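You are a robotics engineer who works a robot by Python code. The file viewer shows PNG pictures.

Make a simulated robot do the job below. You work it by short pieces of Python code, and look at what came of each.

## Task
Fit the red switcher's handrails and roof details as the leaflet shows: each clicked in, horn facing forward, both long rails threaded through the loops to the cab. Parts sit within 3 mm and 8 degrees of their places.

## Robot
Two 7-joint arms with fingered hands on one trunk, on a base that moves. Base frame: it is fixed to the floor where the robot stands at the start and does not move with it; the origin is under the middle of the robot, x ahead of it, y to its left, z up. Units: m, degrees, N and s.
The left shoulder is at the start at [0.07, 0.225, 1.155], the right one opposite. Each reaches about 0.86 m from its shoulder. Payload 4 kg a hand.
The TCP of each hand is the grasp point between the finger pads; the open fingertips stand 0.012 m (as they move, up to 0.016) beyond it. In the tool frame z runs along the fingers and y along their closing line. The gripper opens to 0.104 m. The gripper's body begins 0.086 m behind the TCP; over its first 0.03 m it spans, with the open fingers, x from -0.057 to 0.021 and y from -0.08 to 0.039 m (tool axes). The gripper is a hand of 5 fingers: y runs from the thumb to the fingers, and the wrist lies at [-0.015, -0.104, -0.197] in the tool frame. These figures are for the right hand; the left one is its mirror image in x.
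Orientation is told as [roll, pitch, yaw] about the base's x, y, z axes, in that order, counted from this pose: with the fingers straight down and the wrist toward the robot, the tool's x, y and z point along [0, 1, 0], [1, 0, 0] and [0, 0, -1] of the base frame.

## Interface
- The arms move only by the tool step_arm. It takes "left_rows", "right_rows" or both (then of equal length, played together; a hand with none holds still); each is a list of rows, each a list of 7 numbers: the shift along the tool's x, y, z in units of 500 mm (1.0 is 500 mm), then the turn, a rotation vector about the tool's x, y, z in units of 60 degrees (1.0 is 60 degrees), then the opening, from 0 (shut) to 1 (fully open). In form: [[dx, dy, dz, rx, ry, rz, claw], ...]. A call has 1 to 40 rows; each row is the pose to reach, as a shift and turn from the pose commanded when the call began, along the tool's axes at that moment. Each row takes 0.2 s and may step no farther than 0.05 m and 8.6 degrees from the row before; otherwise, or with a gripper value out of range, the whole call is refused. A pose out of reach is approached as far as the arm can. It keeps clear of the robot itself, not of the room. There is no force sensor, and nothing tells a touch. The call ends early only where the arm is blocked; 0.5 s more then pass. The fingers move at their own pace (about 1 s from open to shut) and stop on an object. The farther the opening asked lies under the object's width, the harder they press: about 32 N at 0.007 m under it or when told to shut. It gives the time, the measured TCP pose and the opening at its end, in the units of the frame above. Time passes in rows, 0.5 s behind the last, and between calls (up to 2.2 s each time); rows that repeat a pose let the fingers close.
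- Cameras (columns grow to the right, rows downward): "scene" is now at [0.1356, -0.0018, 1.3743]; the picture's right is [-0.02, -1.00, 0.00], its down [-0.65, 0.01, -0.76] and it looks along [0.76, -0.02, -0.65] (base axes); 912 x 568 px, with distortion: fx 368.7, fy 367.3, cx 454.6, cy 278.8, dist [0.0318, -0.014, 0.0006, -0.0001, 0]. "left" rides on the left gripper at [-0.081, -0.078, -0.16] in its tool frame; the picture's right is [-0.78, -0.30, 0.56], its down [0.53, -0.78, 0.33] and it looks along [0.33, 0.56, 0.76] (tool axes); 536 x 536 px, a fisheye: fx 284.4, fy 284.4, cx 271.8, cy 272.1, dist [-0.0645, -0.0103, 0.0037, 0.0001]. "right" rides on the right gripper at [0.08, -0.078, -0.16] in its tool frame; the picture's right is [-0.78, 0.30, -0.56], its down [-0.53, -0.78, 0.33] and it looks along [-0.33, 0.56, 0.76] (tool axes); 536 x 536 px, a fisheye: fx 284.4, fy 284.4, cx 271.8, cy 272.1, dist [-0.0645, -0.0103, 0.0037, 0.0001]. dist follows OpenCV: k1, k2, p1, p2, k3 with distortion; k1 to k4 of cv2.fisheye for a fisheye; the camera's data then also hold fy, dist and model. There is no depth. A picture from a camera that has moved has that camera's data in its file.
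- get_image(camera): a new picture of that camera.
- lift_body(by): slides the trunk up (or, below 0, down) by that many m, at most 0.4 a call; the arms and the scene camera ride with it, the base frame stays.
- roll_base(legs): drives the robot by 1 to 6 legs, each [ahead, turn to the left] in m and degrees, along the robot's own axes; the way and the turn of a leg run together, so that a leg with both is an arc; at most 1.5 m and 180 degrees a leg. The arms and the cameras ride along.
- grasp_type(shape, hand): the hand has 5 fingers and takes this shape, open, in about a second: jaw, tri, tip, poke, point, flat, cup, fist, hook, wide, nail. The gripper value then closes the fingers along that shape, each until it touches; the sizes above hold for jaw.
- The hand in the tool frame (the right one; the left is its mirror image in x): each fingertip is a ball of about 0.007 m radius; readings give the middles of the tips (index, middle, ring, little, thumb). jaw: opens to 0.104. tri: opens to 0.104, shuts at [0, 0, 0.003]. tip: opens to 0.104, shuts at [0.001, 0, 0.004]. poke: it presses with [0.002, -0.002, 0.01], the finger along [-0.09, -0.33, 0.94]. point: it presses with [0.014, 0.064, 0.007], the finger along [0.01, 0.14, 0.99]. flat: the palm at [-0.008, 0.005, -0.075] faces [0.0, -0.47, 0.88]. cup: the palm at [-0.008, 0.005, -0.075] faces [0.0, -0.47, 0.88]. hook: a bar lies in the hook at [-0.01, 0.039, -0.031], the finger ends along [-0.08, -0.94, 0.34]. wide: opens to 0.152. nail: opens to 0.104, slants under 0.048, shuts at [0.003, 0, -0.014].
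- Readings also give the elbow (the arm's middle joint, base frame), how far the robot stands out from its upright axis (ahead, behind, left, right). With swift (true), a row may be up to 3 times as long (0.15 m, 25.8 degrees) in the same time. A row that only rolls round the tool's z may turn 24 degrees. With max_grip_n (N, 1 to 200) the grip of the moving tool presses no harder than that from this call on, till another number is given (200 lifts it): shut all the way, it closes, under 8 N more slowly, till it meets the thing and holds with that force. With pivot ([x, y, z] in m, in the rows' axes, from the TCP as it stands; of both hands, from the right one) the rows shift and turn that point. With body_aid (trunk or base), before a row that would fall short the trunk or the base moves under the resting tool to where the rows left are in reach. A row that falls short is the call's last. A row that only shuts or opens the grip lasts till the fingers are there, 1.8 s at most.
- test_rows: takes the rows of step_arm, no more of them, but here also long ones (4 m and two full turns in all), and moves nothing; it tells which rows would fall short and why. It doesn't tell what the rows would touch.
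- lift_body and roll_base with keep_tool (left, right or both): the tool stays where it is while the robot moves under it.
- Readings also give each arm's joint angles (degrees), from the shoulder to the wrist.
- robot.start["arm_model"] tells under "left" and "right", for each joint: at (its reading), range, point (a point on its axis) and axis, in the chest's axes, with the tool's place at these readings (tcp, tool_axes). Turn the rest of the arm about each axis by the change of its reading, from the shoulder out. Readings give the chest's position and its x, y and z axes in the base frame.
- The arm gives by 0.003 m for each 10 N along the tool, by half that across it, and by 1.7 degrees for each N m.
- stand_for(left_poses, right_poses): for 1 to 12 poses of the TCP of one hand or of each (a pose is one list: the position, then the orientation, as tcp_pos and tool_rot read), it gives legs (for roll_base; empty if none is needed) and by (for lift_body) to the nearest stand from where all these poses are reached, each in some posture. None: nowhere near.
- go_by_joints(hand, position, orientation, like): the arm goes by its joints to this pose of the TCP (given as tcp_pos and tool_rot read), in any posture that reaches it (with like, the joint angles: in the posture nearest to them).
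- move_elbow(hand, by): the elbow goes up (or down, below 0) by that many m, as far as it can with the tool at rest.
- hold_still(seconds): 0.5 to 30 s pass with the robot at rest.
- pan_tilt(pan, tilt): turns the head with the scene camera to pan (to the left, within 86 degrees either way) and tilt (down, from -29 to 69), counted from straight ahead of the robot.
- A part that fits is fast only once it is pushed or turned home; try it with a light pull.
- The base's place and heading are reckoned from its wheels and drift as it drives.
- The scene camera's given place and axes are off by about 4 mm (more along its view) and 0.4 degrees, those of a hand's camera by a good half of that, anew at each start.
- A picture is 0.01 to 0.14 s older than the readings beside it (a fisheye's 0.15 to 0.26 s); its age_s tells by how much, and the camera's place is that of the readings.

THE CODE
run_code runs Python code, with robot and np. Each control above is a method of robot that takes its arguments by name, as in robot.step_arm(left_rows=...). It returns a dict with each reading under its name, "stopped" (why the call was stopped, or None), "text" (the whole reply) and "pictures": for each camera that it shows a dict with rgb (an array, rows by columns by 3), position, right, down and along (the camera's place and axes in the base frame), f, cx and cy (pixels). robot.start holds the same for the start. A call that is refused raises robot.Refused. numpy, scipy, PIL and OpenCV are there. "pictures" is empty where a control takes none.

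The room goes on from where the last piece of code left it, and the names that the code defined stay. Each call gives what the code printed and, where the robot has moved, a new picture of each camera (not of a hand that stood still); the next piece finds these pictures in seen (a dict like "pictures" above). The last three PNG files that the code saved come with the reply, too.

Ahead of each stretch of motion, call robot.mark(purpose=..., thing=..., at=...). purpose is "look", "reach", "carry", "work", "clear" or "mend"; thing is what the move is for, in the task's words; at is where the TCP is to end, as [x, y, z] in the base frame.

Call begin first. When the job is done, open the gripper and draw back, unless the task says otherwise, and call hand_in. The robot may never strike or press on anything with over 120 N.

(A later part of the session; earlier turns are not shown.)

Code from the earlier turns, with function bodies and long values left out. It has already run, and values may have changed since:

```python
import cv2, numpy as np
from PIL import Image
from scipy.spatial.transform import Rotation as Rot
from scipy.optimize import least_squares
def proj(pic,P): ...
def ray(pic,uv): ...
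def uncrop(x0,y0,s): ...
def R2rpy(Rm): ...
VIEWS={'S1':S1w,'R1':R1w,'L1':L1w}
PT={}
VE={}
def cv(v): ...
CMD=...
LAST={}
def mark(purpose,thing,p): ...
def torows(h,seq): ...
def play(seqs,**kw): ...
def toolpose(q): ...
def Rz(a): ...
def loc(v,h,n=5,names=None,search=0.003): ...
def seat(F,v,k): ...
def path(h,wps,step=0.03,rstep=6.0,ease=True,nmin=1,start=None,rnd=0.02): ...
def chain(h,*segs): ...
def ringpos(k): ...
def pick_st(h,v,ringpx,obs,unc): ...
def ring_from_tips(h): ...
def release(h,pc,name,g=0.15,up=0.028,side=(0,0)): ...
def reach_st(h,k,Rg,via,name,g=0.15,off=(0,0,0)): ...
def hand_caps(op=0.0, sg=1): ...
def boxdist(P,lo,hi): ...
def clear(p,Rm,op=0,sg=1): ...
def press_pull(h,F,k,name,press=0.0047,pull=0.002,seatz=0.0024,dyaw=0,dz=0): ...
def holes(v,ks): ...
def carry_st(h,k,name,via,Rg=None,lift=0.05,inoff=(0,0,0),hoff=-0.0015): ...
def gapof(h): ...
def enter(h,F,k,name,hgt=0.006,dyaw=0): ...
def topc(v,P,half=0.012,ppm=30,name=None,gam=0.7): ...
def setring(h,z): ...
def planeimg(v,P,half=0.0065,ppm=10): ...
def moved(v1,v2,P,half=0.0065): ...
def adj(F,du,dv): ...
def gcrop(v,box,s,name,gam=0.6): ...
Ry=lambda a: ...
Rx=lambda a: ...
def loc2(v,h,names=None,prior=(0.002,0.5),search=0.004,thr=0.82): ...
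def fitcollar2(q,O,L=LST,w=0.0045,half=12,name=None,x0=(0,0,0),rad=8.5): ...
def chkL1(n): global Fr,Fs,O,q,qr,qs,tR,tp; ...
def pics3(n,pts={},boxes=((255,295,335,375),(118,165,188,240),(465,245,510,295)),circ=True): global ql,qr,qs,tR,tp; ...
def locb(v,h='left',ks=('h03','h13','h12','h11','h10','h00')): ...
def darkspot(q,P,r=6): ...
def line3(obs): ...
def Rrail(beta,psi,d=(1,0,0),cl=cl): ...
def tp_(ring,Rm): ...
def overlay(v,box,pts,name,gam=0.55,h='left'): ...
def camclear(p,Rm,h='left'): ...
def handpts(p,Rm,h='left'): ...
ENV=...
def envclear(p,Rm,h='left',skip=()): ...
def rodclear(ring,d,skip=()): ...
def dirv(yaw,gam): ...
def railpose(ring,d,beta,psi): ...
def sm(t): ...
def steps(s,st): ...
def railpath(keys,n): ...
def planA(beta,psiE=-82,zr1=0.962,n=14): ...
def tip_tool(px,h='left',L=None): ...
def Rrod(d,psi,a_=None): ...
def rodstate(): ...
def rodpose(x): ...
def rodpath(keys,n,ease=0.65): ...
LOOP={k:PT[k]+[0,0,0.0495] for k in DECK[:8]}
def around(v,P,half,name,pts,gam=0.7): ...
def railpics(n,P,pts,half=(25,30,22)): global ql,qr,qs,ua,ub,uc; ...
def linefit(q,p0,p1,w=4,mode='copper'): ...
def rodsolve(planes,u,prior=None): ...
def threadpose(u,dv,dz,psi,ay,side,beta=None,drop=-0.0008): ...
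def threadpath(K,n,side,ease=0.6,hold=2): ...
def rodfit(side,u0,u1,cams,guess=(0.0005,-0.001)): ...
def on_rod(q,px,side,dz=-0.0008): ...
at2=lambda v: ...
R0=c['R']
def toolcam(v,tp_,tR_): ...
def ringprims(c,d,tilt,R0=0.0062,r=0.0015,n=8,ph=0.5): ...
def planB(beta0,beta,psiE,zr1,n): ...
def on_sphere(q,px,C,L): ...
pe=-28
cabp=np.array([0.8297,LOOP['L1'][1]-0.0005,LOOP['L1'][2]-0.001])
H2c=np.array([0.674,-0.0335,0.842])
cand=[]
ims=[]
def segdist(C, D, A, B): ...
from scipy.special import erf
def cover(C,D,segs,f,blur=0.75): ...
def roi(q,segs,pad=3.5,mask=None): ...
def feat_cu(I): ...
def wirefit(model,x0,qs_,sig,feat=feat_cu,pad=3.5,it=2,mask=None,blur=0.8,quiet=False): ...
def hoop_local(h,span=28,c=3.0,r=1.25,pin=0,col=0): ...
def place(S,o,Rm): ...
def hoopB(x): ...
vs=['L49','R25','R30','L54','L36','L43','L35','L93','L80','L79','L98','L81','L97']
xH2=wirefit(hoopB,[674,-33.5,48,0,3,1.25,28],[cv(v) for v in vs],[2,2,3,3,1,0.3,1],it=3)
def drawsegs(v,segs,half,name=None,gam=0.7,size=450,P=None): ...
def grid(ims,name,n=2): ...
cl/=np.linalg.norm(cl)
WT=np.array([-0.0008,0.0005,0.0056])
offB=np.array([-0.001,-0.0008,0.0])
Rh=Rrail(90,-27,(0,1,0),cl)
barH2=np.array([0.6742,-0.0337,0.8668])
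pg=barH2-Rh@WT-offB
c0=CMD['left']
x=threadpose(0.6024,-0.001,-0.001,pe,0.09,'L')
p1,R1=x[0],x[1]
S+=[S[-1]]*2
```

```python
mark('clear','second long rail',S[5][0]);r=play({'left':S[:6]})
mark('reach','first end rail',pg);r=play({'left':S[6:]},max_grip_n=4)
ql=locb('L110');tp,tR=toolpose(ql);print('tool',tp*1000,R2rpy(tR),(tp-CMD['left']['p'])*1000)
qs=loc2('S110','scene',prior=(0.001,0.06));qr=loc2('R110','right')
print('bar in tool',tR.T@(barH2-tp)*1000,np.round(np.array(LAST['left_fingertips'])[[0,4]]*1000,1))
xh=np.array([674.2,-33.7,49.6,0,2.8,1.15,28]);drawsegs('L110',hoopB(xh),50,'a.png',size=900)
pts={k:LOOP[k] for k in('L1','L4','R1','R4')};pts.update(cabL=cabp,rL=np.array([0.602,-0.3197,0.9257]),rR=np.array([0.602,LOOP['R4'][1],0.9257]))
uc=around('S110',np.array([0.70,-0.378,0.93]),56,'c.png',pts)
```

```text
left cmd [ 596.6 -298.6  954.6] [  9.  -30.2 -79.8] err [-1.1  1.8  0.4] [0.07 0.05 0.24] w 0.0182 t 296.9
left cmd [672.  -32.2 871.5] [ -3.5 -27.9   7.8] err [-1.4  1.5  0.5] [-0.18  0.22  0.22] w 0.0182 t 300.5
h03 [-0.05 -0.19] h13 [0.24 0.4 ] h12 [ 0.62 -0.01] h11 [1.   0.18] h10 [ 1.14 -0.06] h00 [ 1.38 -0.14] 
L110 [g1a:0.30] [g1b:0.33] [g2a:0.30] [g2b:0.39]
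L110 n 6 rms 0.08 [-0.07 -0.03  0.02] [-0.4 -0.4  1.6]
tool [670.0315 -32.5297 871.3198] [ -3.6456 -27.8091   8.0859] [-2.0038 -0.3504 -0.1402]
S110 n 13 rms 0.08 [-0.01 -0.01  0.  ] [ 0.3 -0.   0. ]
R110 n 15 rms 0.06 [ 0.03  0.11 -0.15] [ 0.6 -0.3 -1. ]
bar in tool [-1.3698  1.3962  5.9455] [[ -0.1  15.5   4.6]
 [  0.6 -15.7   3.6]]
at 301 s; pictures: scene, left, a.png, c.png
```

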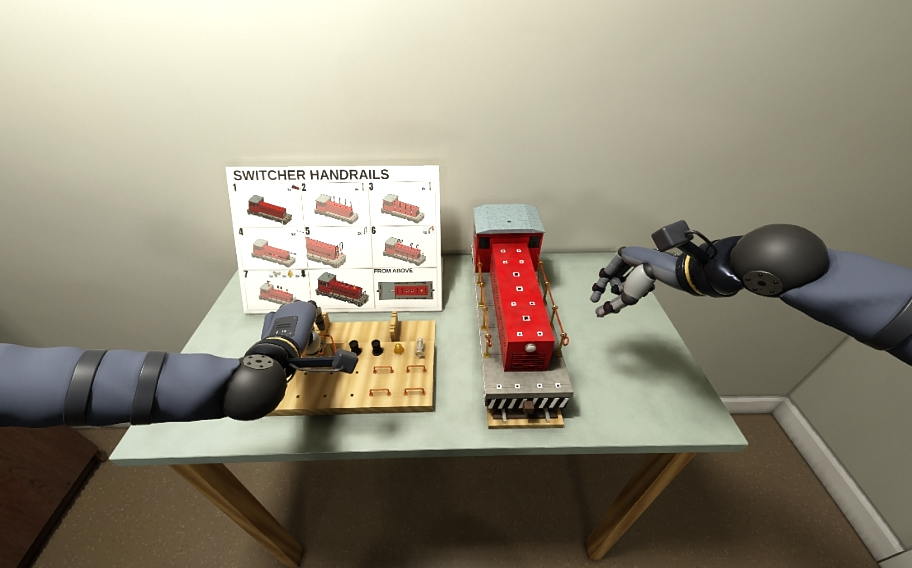

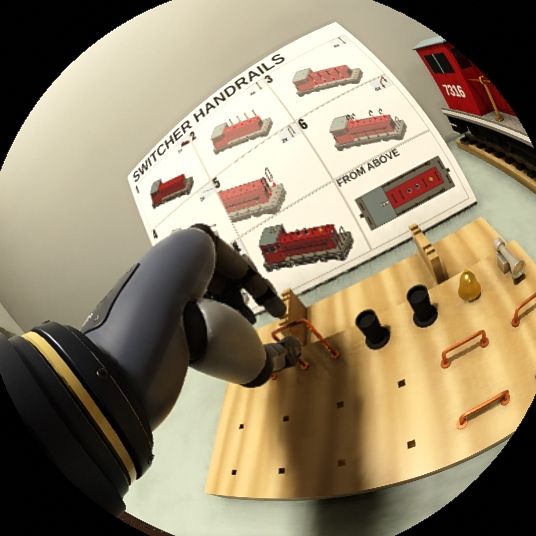

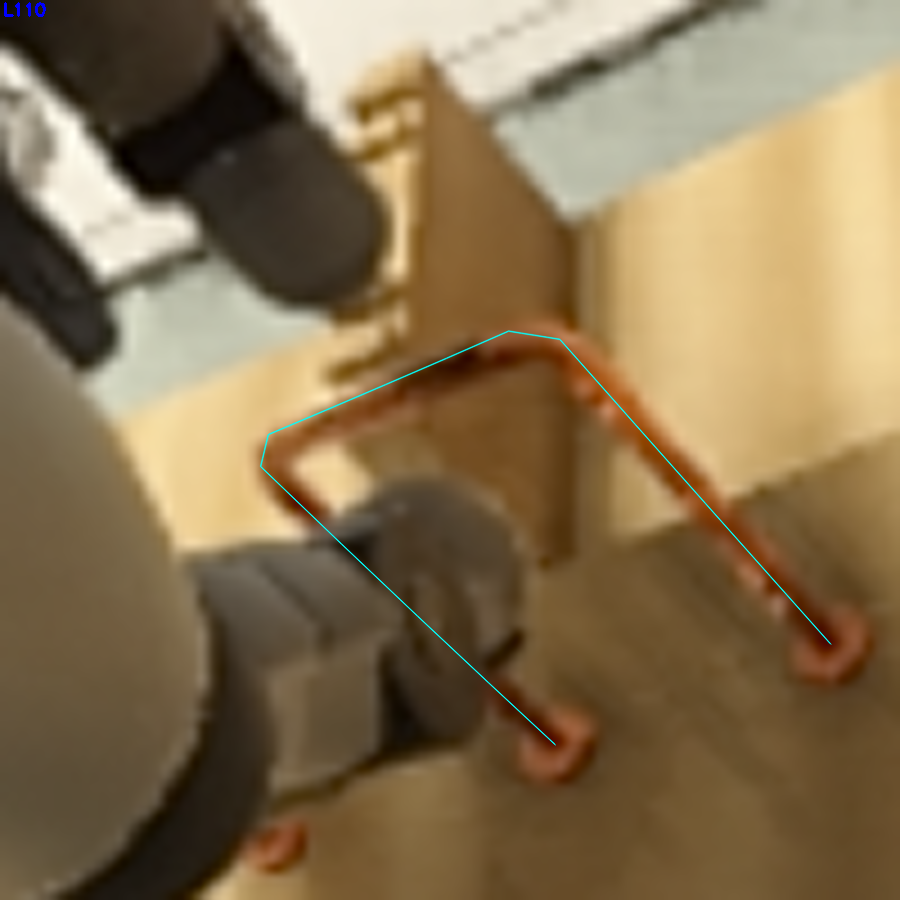

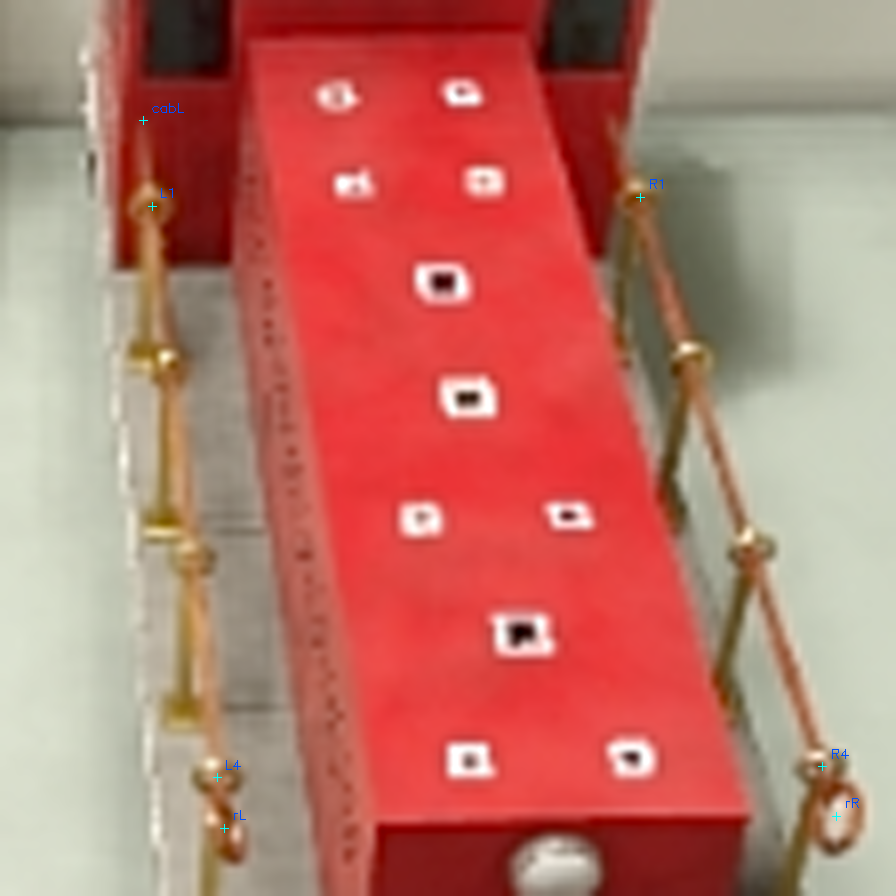

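```python
def handmask(tp,tR,op):
    Hc=hand_caps(op,-1);Pw=tp+Hc[:,:3]@tR.T
    def m(q,px,D):
        k=np.ones(len(D),bool)
        for P,rr in zip(Pw,Hc[:,3]):
            w=P-q['position'];t=D@w;k&=np.linalg.norm(w-t[:,None]*D,axis=1)>rr+0.002
        return k
    return m
def hoopB2(x): return place(hoop_local(x[2],c=x[3],r=1.15),np.array([x[0],x[1],817.2])/1000,np.eye(3))
def feat_cu2(I): return (I[...,0]-I[...,1])/(I[...,0]+I[...,1]+10)
print(wirefit(hoopB2,[674.2,-33.7,48.4,2.8],[ql],[0.3,1,3,1],feat=feat_cu2,mask=handmask(tp,tR,9)))
for vs in (['L49','L54','L36','L43','L35'],['R25','R30','R9','R19'],['L93','L80','L79','L98','L81','L97']):
    wirefit(hoopB2,[674.2,-33.7,48.4,2.8],[cv(v) for v in vs],[1,1,3,1],feat=feat_cu2)
    wirefit(hoopB2,[674.2,26.3,48.4,2.8],[cv(v) for v in vs if v not in('L49','L43')],[1,1,3,1],feat=feat_cu2)
```

```text
fit [674.09 -33.72  47.94   3.34] [0.64]
[674.0904 -33.7225  47.9438   3.3374]
fit [673.64 -33.71  48.76   2.65] [0.62, 0.79, 0.83, 0.71, 0.8]
fit [673.25  26.18  49.48   2.87] [0.72, 0.84, 0.79]
fit [674.54 -33.42  49.09   2.74] [0.84, 0.59, 0.8, 0.85]
fit [674.59  26.62  49.24   2.87] [0.8, 0.85, 0.84, 0.79]
fit [674.02 -34.55  47.69   2.22] [0.79, 0.56, 0.57, 0.78, 0.59, 0.61]
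fit [674.    24.77  47.83   2.24] [0.83, 0.8, 0.78, 0.86, 0.55, 0.55]
at 301 s; pictures: none, as the robot has not moved
```

```python
HH=48.4;barH2=np.array([0.6741,-0.0337,0.8172+HH/1000]);bt=tR.T@(barH2-tp);print(bt*1000)
c0=CMD['left'];p=c0['p']+c0['R']@((bt-WT)*[0.5,1,1]);Rm=c0['R']
mark('reach','first end rail',p)
r=play({'left':[(p,Rm,0.15),(p,Rm,0.08),(p,Rm,0),(p,Rm,0),(p,Rm,0)]},max_grip_n=4)
print(gapof('left'),np.round(np.array(LAST['left_fingertips'])[[0,4]]*1000,1))
ql=locb('L111');tp,tR=toolpose(ql);print('tool',tp*1000,R2rpy(tR),(tp-CMD['left']['p'])*1000,'bar',tR.T@(barH2-tp)*1000)
xh=np.array([674.1,-33.7,HH,0,3,1.15,28]);drawsegs('L111',hoopB(xh),50,'a.png',size=900)
qs=loc2('S111','scene',prior=(0.001,0.06));qr=loc2('R111','right');grid([drawsegs('S111',hoopB(xh),25)[0],drawsegs('R111',hoopB(xh),25)[0]],'b.png')
```

```text
[-1.2912  0.7488  6.9578]
left cmd [672.9 -32.4 870.4] [ -3.5 -27.9   7.8] err [-0.7  2.2  0.8] [-0.18  0.22  0.22] w 0.0 t 303.1
0.014286707108357754 [[-0.4  6.8  5. ]
 [-0.5 -7.3  2.7]]
h03 [-0.   -0.18] h13 [ 0.22 -0.42] h12 [-0.13 -0.49] h11 [-0.26 -0.23] h10 [-0.2  -0.45] h00 [-0.19 -0.25] 
L111 [g1a:0.28] [g1b:0.28] [g2a:0.37] [g2b:0.38]
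L111 n 6 rms 0.08 [-0.09 -0.06  0.03] [ 0.3 -0.1 -0.6]
tool [671.4442 -32.5703 869.4802] [ -3.6851 -27.7591   8.1108] [-1.4756 -0.1803 -0.9125] bar [-1.1954  0.3784  4.6705]
S111 n 12 rms 0.08 [-0.01 -0.    0.01] [ 0.4 -0.  -0.1]
R111 n 15 rms 0.05 [ 0.05  0.11 -0.14] [ 0.5 -0.6 -1.1]
at 303 s; pictures: scene, left, a.png, b.png
```

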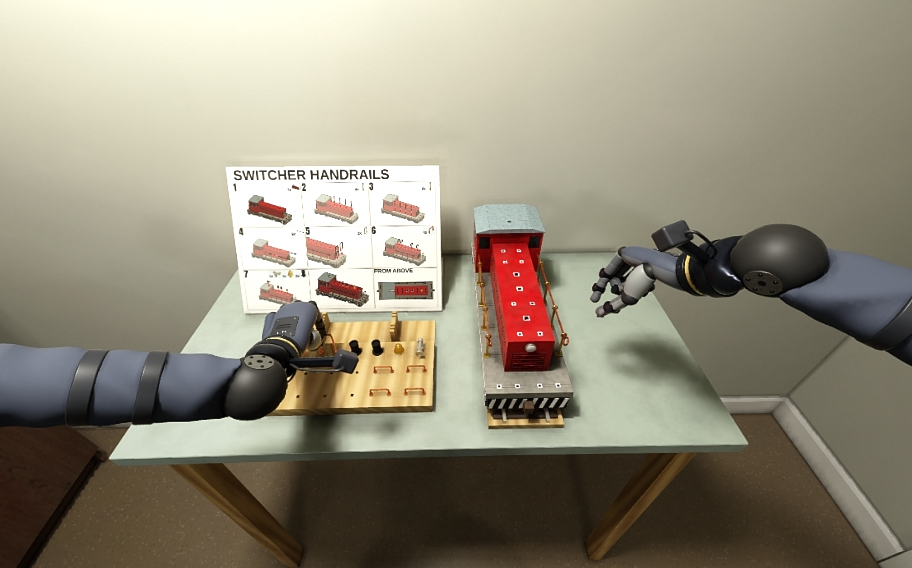

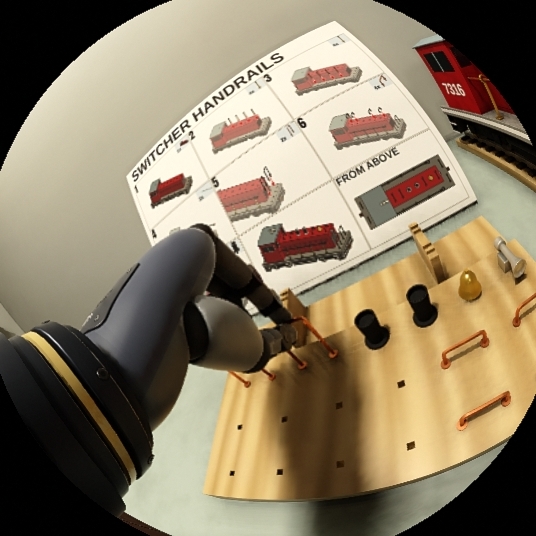

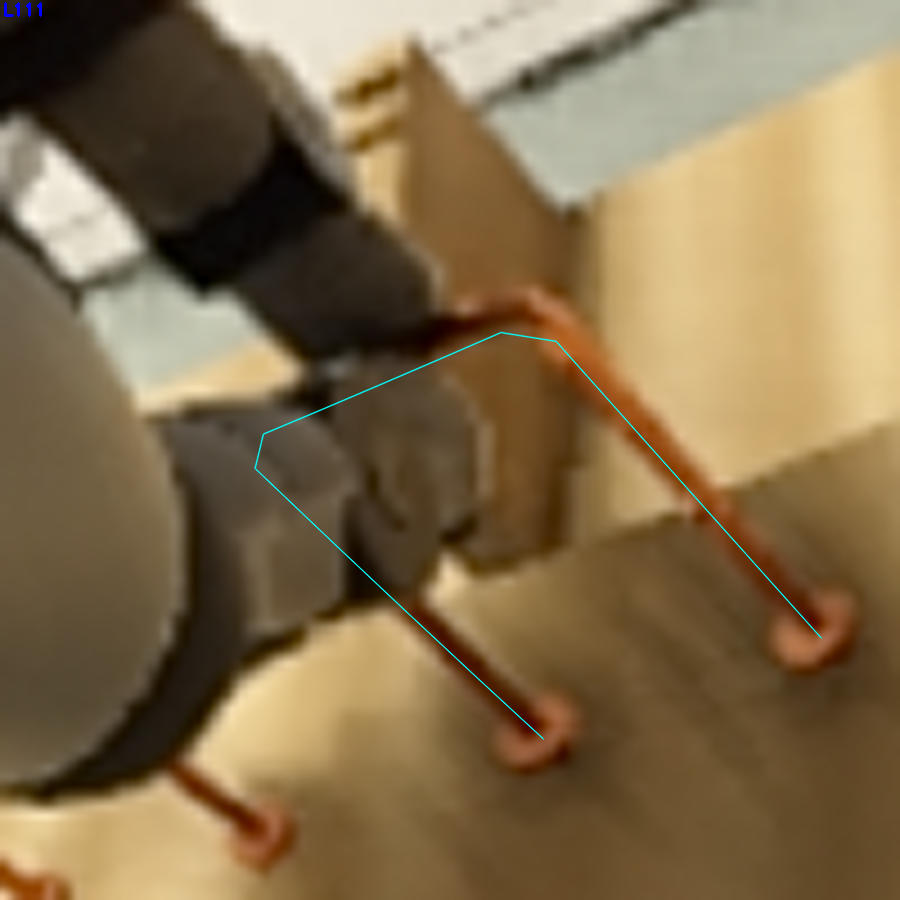

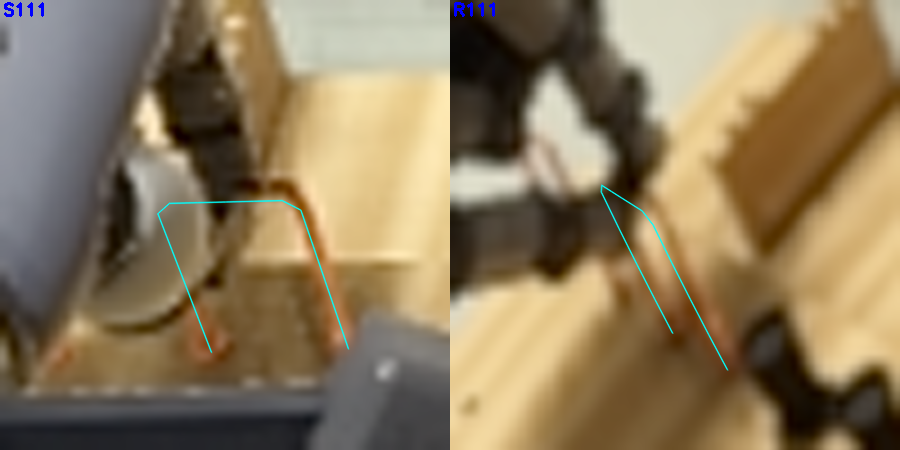

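```python
def hoop6(o,pin=0):
    def m(x):
        Rm=Rot.from_rotvec(np.radians(x[3:6])).as_matrix();return place([(A-[0,0,HH],B-[0,0,HH],r) for A,B,r in hoop_local(HH,c=3,r=1.15,pin=pin)],o+x[:3]/1000,Rm)
    return m
m=hoop6(barH2);hm=handmask(tp,tR,0.5)
x=wirefit(m,[2,0,0.5,0,2,0],[ql,qs,qr],[2,1,1.5,1.5,3,2],feat=feat_cu2,mask=hm,it=3,pad=4)
print('bar in tool',tR.T@(barH2+x[:3]/1000-tp)*1000)
grid([drawsegs('L111',m(x),45)[0],drawsegs('S111',m(x),22)[0],drawsegs('R111',m(x),22)[0]],'a.png')
```

```text
fit [ 3.29  1.42 -1.46 -2.66  5.24  0.14] [0.67, 0.21, 0.57]
bar in tool [-0.0673  2.7621  7.5031]
at 303 s; pictures: a.png
```

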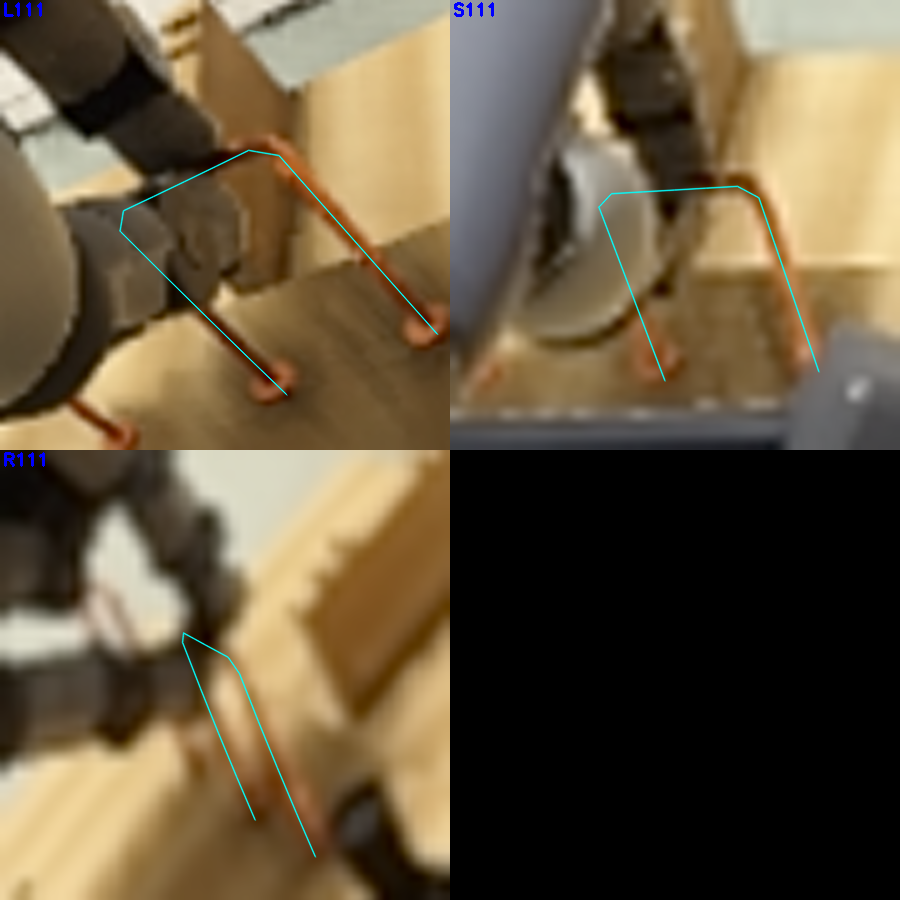

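```python
c0=CMD['left'];p=c0['p'];Rm=c0['R']
S=[(p+np.array([0.02*z,0,z])/1000,Rm,0) for z in(1.5,4.5,9,15,21,25,25,25)]
mark('carry','first end rail',S[-1][0]);r=play({'left':S})
print(gapof('left'),np.round(np.array(LAST['left_fingertips'])[[0,4]]*1000,1))
ql=locb('L112');tp,tR=toolpose(ql);print('tool',tp*1000,R2rpy(tR),(tp-CMD['left']['p'])*1000)
qs=loc2('S112','scene',prior=(0.001,0.06));qr=loc2('R112','right')
o=tp+tR@np.array([-0.001,0.003,0.005]);m=hoop6(o,8);x=np.array([0,0,0,0,3.,0])
_,ua=drawsegs('L112',m(x),50,'a.png',size=900);i1,uc=drawsegs('S112',m(x),25,'c.png',size=900);i2,ub=drawsegs('R112',m(x),25,'b.png',size=900)
```

```text
left cmd [673.4 -32.4 895.4] [ -3.5 -27.9   7.8] err [-0.8 -0.7  0. ] [-0.18  0.22  0.22] w 0.0 t 304.8
0.013729166034395534 [[-0.7  6.   6.1]
 [-0.5 -7.3  2.7]]
h03 [-0.76  0.59] h13 [-0.5   0.25] h12 [-0.71  0.02] h11 [-0.97 -0.05] h10 [-0.87 -0.24] h00 [-1.08 -0.11] 
L112 [g1a:0.37] [g1b:0.32] [g2a:0.31] [g2b:0.36]
L112 n 6 rms 0.04 [-0.1  -0.08 -0.08] [ 0.5 -0.4 -0.8]
tool [671.2549 -32.6804 894.0071] [ -3.6844 -27.8666   8.1618] [-2.1649 -0.2905 -1.3856]
S112 n 12 rms 0.08 [-0.01  0.    0.01] [ 0.3 -0.  -0.1]
R112 n 15 rms 0.05 [ 0.05  0.1  -0.14] [ 0.4 -0.6 -1. ]
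at 305 s; pictures: scene, left, a.png, c.png, b.png
```

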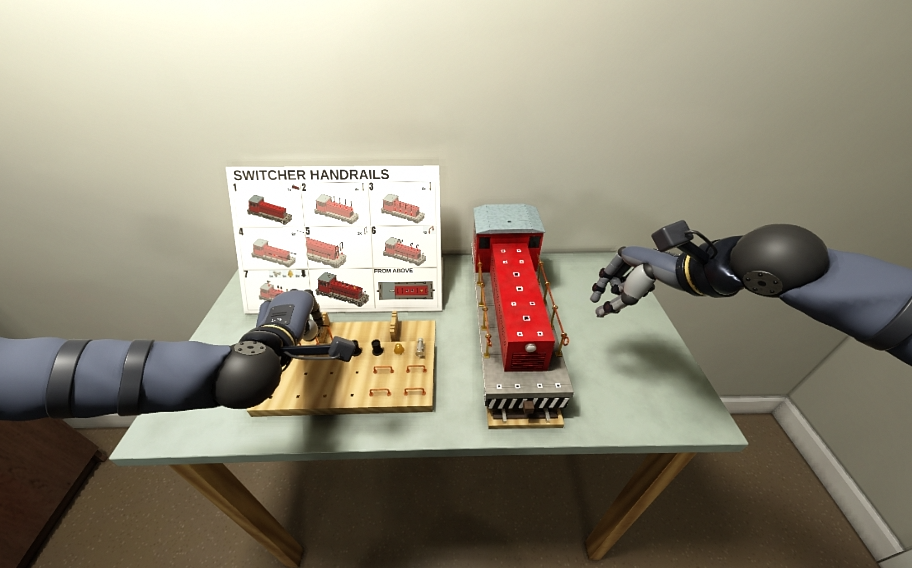

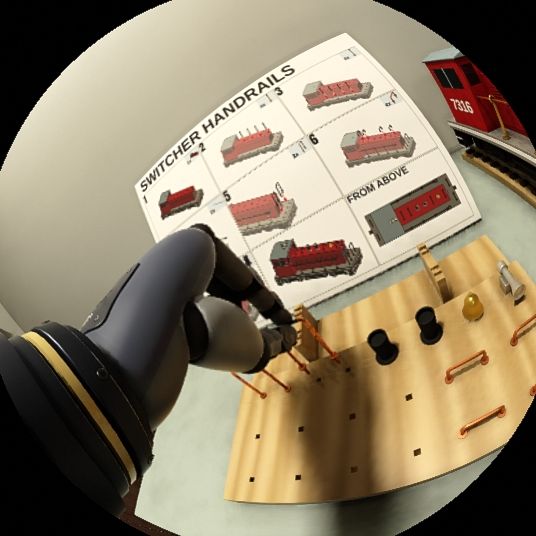

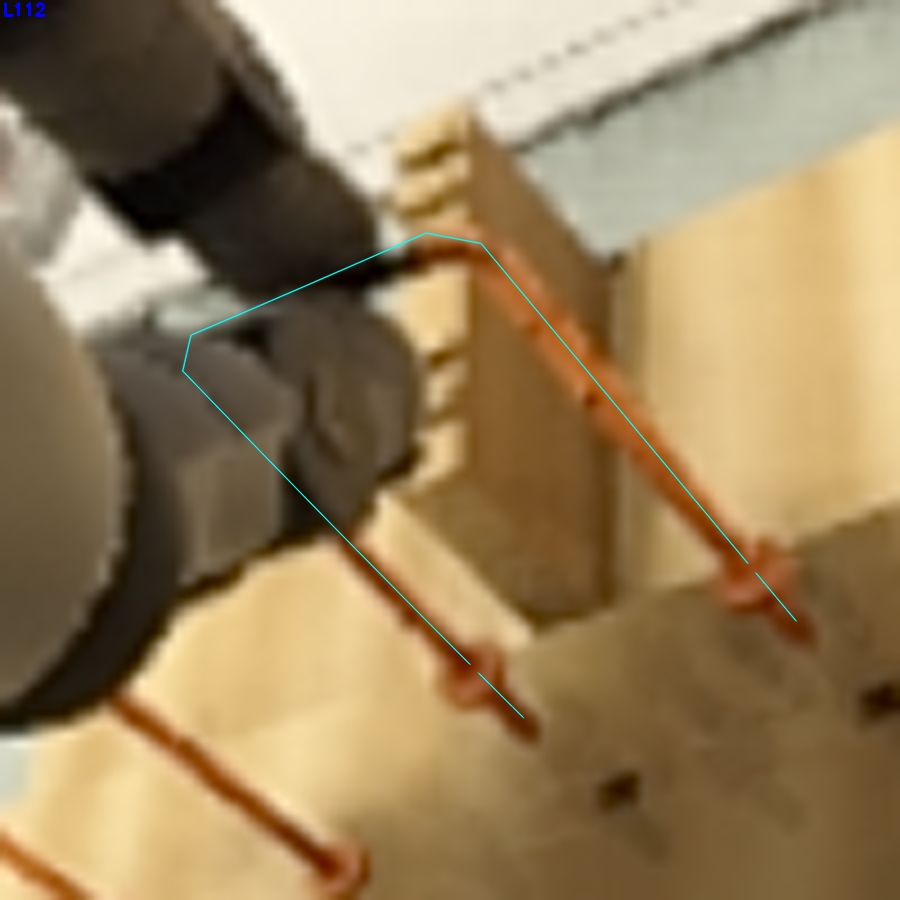

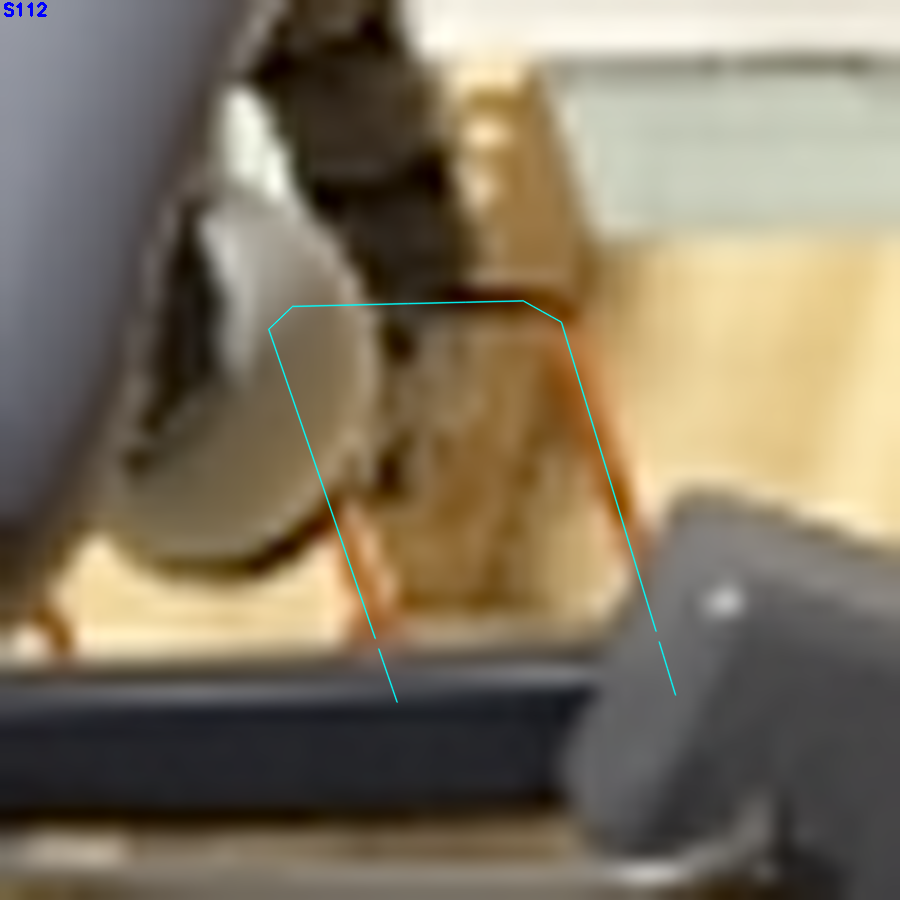

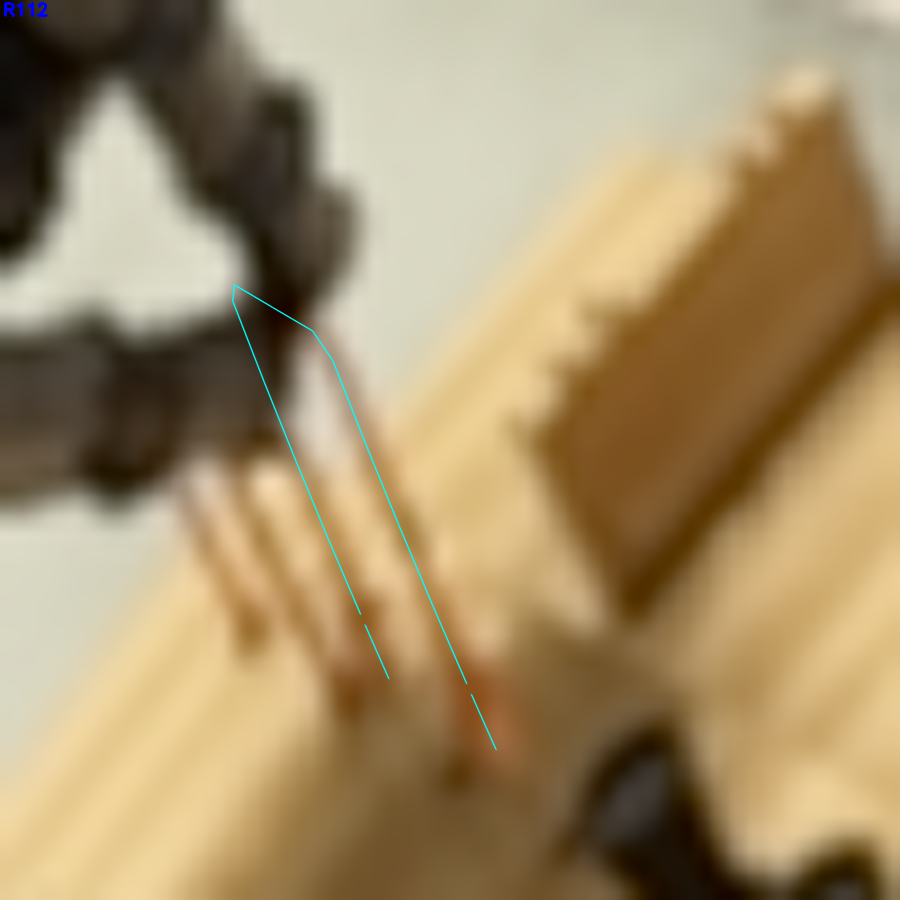

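```python
def collar(y,z=0.8,R0=2.4,r=0.85):
    t=np.arange(7)*np.pi/3;P=np.c_[R0*np.cos(t),y+R0*np.sin(t),np.full(7,z)];return [(P[i],P[i+1],r) for i in range(6)]+[(np.array([0,y,z]),np.array([0,y,z]),1.5)]
def hoopS(pin=9.3,c=3.0):
    S=hoop_local(HH,c=c,r=1.15)+collar(14)+collar(-14)+[(np.array([0,y,0.]),np.array([0,y,-pin]),1.3) for y in(14,-14)]
    return [(A-[0,0,HH],B-[0,0,HH],r) for A,B,r in S]
def rv(x): return Rot.from_rotvec(np.radians(x)).as_matrix()
def m6(Sl,o,R0=np.eye(3)): return lambda x: place(Sl,o+np.array(x[:3])/1000,rv(x[3:6])@R0)
def pnp(obs,o,x0,sig,R0=np.eye(3)):
    def f(x):
        Rm=rv(x[3:6])@R0;return np.r_[np.concatenate([(proj(q,o+x[:3]/1000+Rm@np.array(P)/1000)[0]-uv)/s for q,P,uv,s in obs]),(x-x0)/sig]
    r_=least_squares(f,np.array(x0,float),loss='soft_l1',f_scale=2);C=np.linalg.inv(r_.jac.T@r_.jac);print('pnp',r_.x.round(2),'sd',np.sqrt(np.diag(C)).round(2),'res',np.round(f(r_.x)[:-6],1));return r_.x
CR=[0,-12.5,-1.5];KR=[0,-14,-HH+0.8];KL=[0,14,-HH+0.8]
x=pnp([(ql,CR,ua(466,248),0.5),(ql,KR,ua(757,575),0.3),(ql,KL,ua(472,678),0.3),(qr,KR,ub(478,690),0.5),(qr,KL,ub(372,615),0.6),(qr,CR,ub(325,340),0.7),(qs,CR,uc(552,308),0.5)],o,np.array([0,0,0,0,3.,0]),np.array([2,2,2,4,5,5]))
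m=m6(hoopS(),o);x2=wirefit(m,x,[ql,qr],[1,1,1,2,2,2],feat=feat_cu2,mask=handmask(tp,tR,0.5))
grid([drawsegs('L112',m(x),50)[0],drawsegs('R112',m(x),22)[0],drawsegs('L112',m(x2),50)[0],drawsegs('R112',m(x2),22)[0]],'a.png')
print('bar in tool',tR.T@(o+x[:3]/1000-tp)*1000)
```

```text
pnp [ 0.06 -0.29 -1.25  0.98  3.01  1.3 ] sd [0.91 0.54 0.76 0.44 0.72 0.92] res [ 0.1 -0.7 -1.3 -0.1  0.9 -0.3 -0.5  0.5 -0.9  1.   0.4  1.1 -0.3  1.2]
fit [-0.05  0.49 -2.05  0.79  2.02  0.72] [0.69, 0.79]
bar in tool [-1.2193  2.431   6.1257]
at 305 s; pictures: a.png
```

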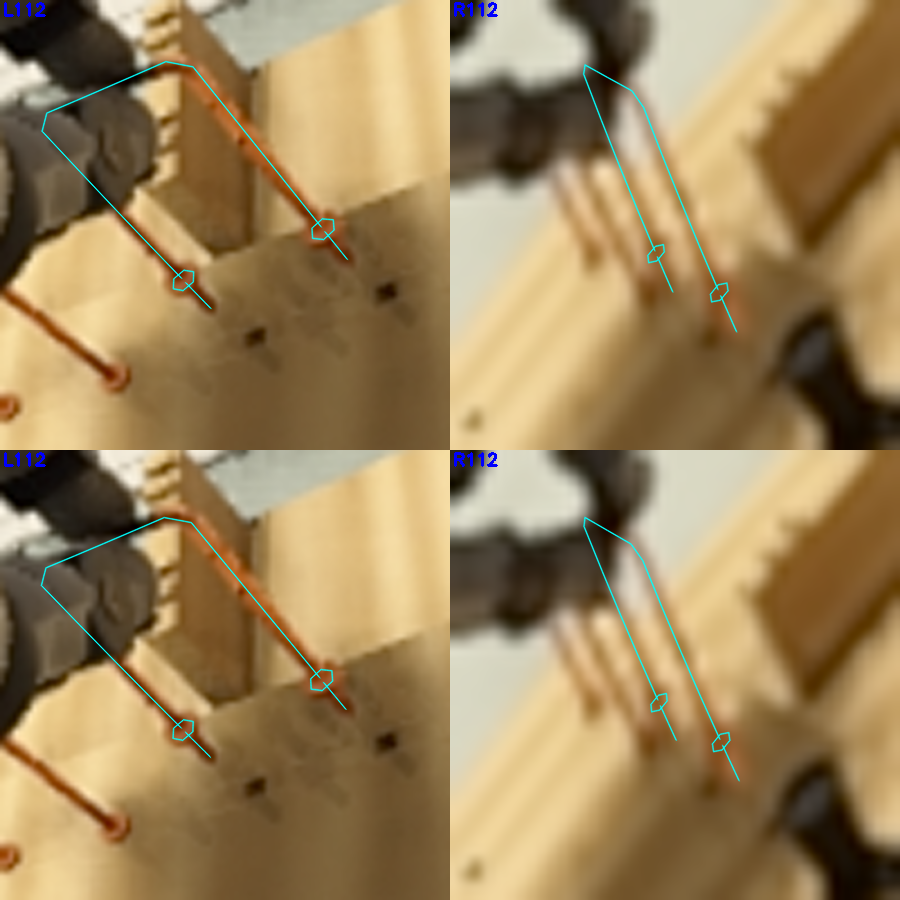

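```python
def setpart(o_,R_):
    global PO,PR,OFFp,OFFR
    PO=tR.T@(o_-tp);PR=tR.T@R_;c=CMD[HAND];OFFp=tp-c['p'];OFFR=tR@c['R'].T
def handfor(o_,R_=np.eye(3),offp=None):
    Rt=R_@PR.T;return (o_-Rt@PO-(OFFp if offp is None else offp),OFFR.T@Rt,0)
HAND='left';xm=(x+x2)/2;setpart(o+xm[:3]/1000,rv(xm[3:6]))
eR=(PT['e3']+PT['e4'])/2;eL=(PT['e1']+PT['e2'])/2;print(eR*1000,eL*1000,(PT['e3']-PT['e4'])*1000)
RL=Rz(np.degrees(np.arctan2(LOOP['L1'][1]-LOOP['L4'][1],0.18)))
T=handfor(eR+[0,0,(HH+10.5+6.5)/1000],RL,np.array([-0.001,0.001,-0.0007]));print(T[0]*1000,R2rpy(T[1]))
S=path('left',[(np.array([0.655,-0.075,0.925]),None,0),(np.array([0.565,-0.23,0.962]),T[1],0),(np.array([0.546,-0.30,0.964]),T[1],0),(T[0]+[-0.003,0.012,0.012],T[1],0),T],step=0.035);S+=[T]*2
print(len(S),steps(S,(CMD['left']['p'],CMD['left']['R'])));print([min(envclear(s[0],s[1],skip=('hoops',)).items(),key=lambda k:k[1]) for s in S])
def partclear(s,Sl,skip=()):
    P=np.array([s[0]+s[1]@(PO+PR@(A_/1000)) for A,B,_ in Sl for A_ in np.linspace(A,B,4)]);return min(((k,round(float(boxdist(P,*b).min()*1000-1.5))) for k,b in ENV.items() if k not in skip),key=lambda k:k[1])
ENV['stL']=([0.594,-0.328,0.87],[0.83,-0.311,0.934]);ENV['stR']=([0.594,-0.446,0.87],[0.83,-0.429,0.934]);ENV['lamp']=([0.574,-0.388,0.925],[0.581,-0.368,0.948])
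print([partclear(s,hoopS(),('hoops',)) for s in S])
print(robot.test_rows(left_rows=torows('left',S))['text'][:100])
```

```text
[ 555.6201 -409.1676  877.1648] [ 555.7521 -347.1678  877.1648] [ 0.0596 27.9999  0.    ]
[ 551.3415 -409.4977  947.6284] [ -4.9352 -30.3051   7.3475]
19 [(10, np.float64(0.0)), (16, np.float64(0.0)), (21, np.float64(0.0)), (24, np.float64(0.3)), (28, np.float64(0.4)), (30, np.float64(0.5)), (32, np.float64(0.5)), (33, np.float64(0.5)), (34, np.float64(0.5)), (33, np.float64(0.1)), (32, np.float64(0.0)), (30, np.float64(0.0)), (28, np.float64(0.0)), (25, np.float64(0.0)), (21, np.float64(0.0)), (15, np.float64(0.0)), (10, np.float64(0.0)), (0, np.float64(0.0)), (0, np.float64(0.0))]
[('parts', 42), ('parts', 50), ('parts', 62), ('parts', 69), ('parts', 75), ('parts', 81), ('parts', 87), ('parts', 94), ('stL', 93), ('stL', 72), ('hood', 57), ('hood', 34), ('hood', 21), ('hood', 20), ('hood', 20), ('hood', 17), ('hood', 14), ('hood', 14), ('hood', 14)]
[('parts', -2), ('parts', 0), ('parts', 11), ('parts', 18), ('parts', 24), ('parts', 30), ('parts', 37), ('parts', 44), ('parts', 51), ('deck', 47), ('deck', 25), ('deck', 22), ('deck', 20), ('deck', 19), ('deck', 18), ('deck', 13), ('deck', 6), ('deck', 6), ('deck', 6)]
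every row is in reach
left fingertips at the last pose, as now bent (base frame): [[0.629, -0.29, 0.
at 305 s; pictures: scene
```

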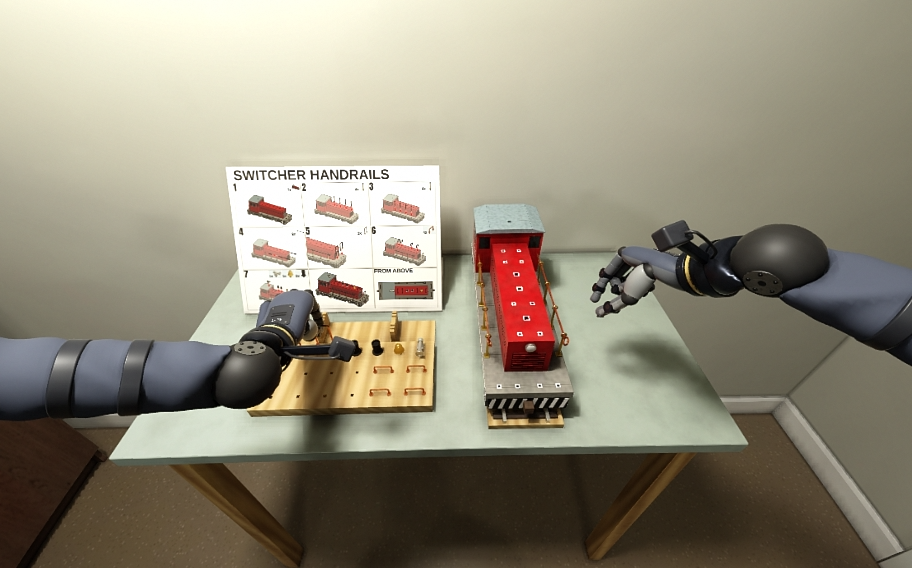

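```python
S=path('left',[(np.array([0.662,-0.055,0.922]),None,0),(np.array([0.565,-0.23,0.962]),T[1],0),(np.array([0.546,-0.30,0.964]),T[1],0),(T[0]+[-0.003,0.012,0.012],T[1],0),T],step=0.035);S+=[T]*2
mark('carry','first end rail',T[0]);r=play({'left':S})
print(gapof('left'),np.round(np.array(LAST['left_fingertips'])[[0,4]]*1000,1))
def look3(n,Sl,half=(50,40,25),names=('a.png','b.png','c.png')):
    global ql,qr,qs,tp,tR,o,R0,ua,ub,uc
    ql=loc2('L%d'%n,'left');qr=loc2('R%d'%n,'right');qs=loc2('S%d'%n,'scene',prior=(0.001,0.06))
    tp,tR=toolpose(ql if HAND=='left' else qr);print('tool-cmd',((tp-CMD[HAND]['p'])*1000).round(1),np.degrees(Rot.from_matrix(tR@CMD[HAND]['R'].T).as_rotvec()).round(2))
    o=tp+tR@PO;R0=tR@PR;sg=place(Sl,o,R0);print('pred',(o*1000).round(1),np.degrees(Rot.from_matrix(R0).as_rotvec()).round(1))
    ua=drawsegs('L%d'%n,sg,half[0],names[0],size=900)[1];ub=drawsegs('R%d'%n,sg,half[1],names[1],size=900)[1];uc=drawsegs('S%d'%n,sg,half[2],names[2],size=900)[1]
look3(113,hoopS())
```

```text
left cmd [ 551.3 -409.5  947.6] [ -4.9 -30.3   7.3] err [-1.3 -0.1  0.8] [-0.07  0.1  -0.18] w 0.0 t 308.9
0.013729166034395534 [[-0.7  6.   6.1]
 [-0.5 -7.3  2.7]]
L113 n 2 rms 0.01 [0.02 0.01 0.06] [ 0.   0.2 -0.1]
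R113 n 11 rms 0.05 [ 0.11  0.11 -0.12] [ 0.3 -0.6 -1.4]
S113 n 10 rms 0.07 [-0.02  0.   -0.  ] [ 0.6  0.  -0.3]
tool-cmd [-2.9 -0.8 -0. ] [ 0.05  0.19 -0.18]
pred [ 553.7 -411.   943.2] [ 0.2  0.1 -0.6]
at 309 s; pictures: scene, left, a.png, b.png, c.png
```

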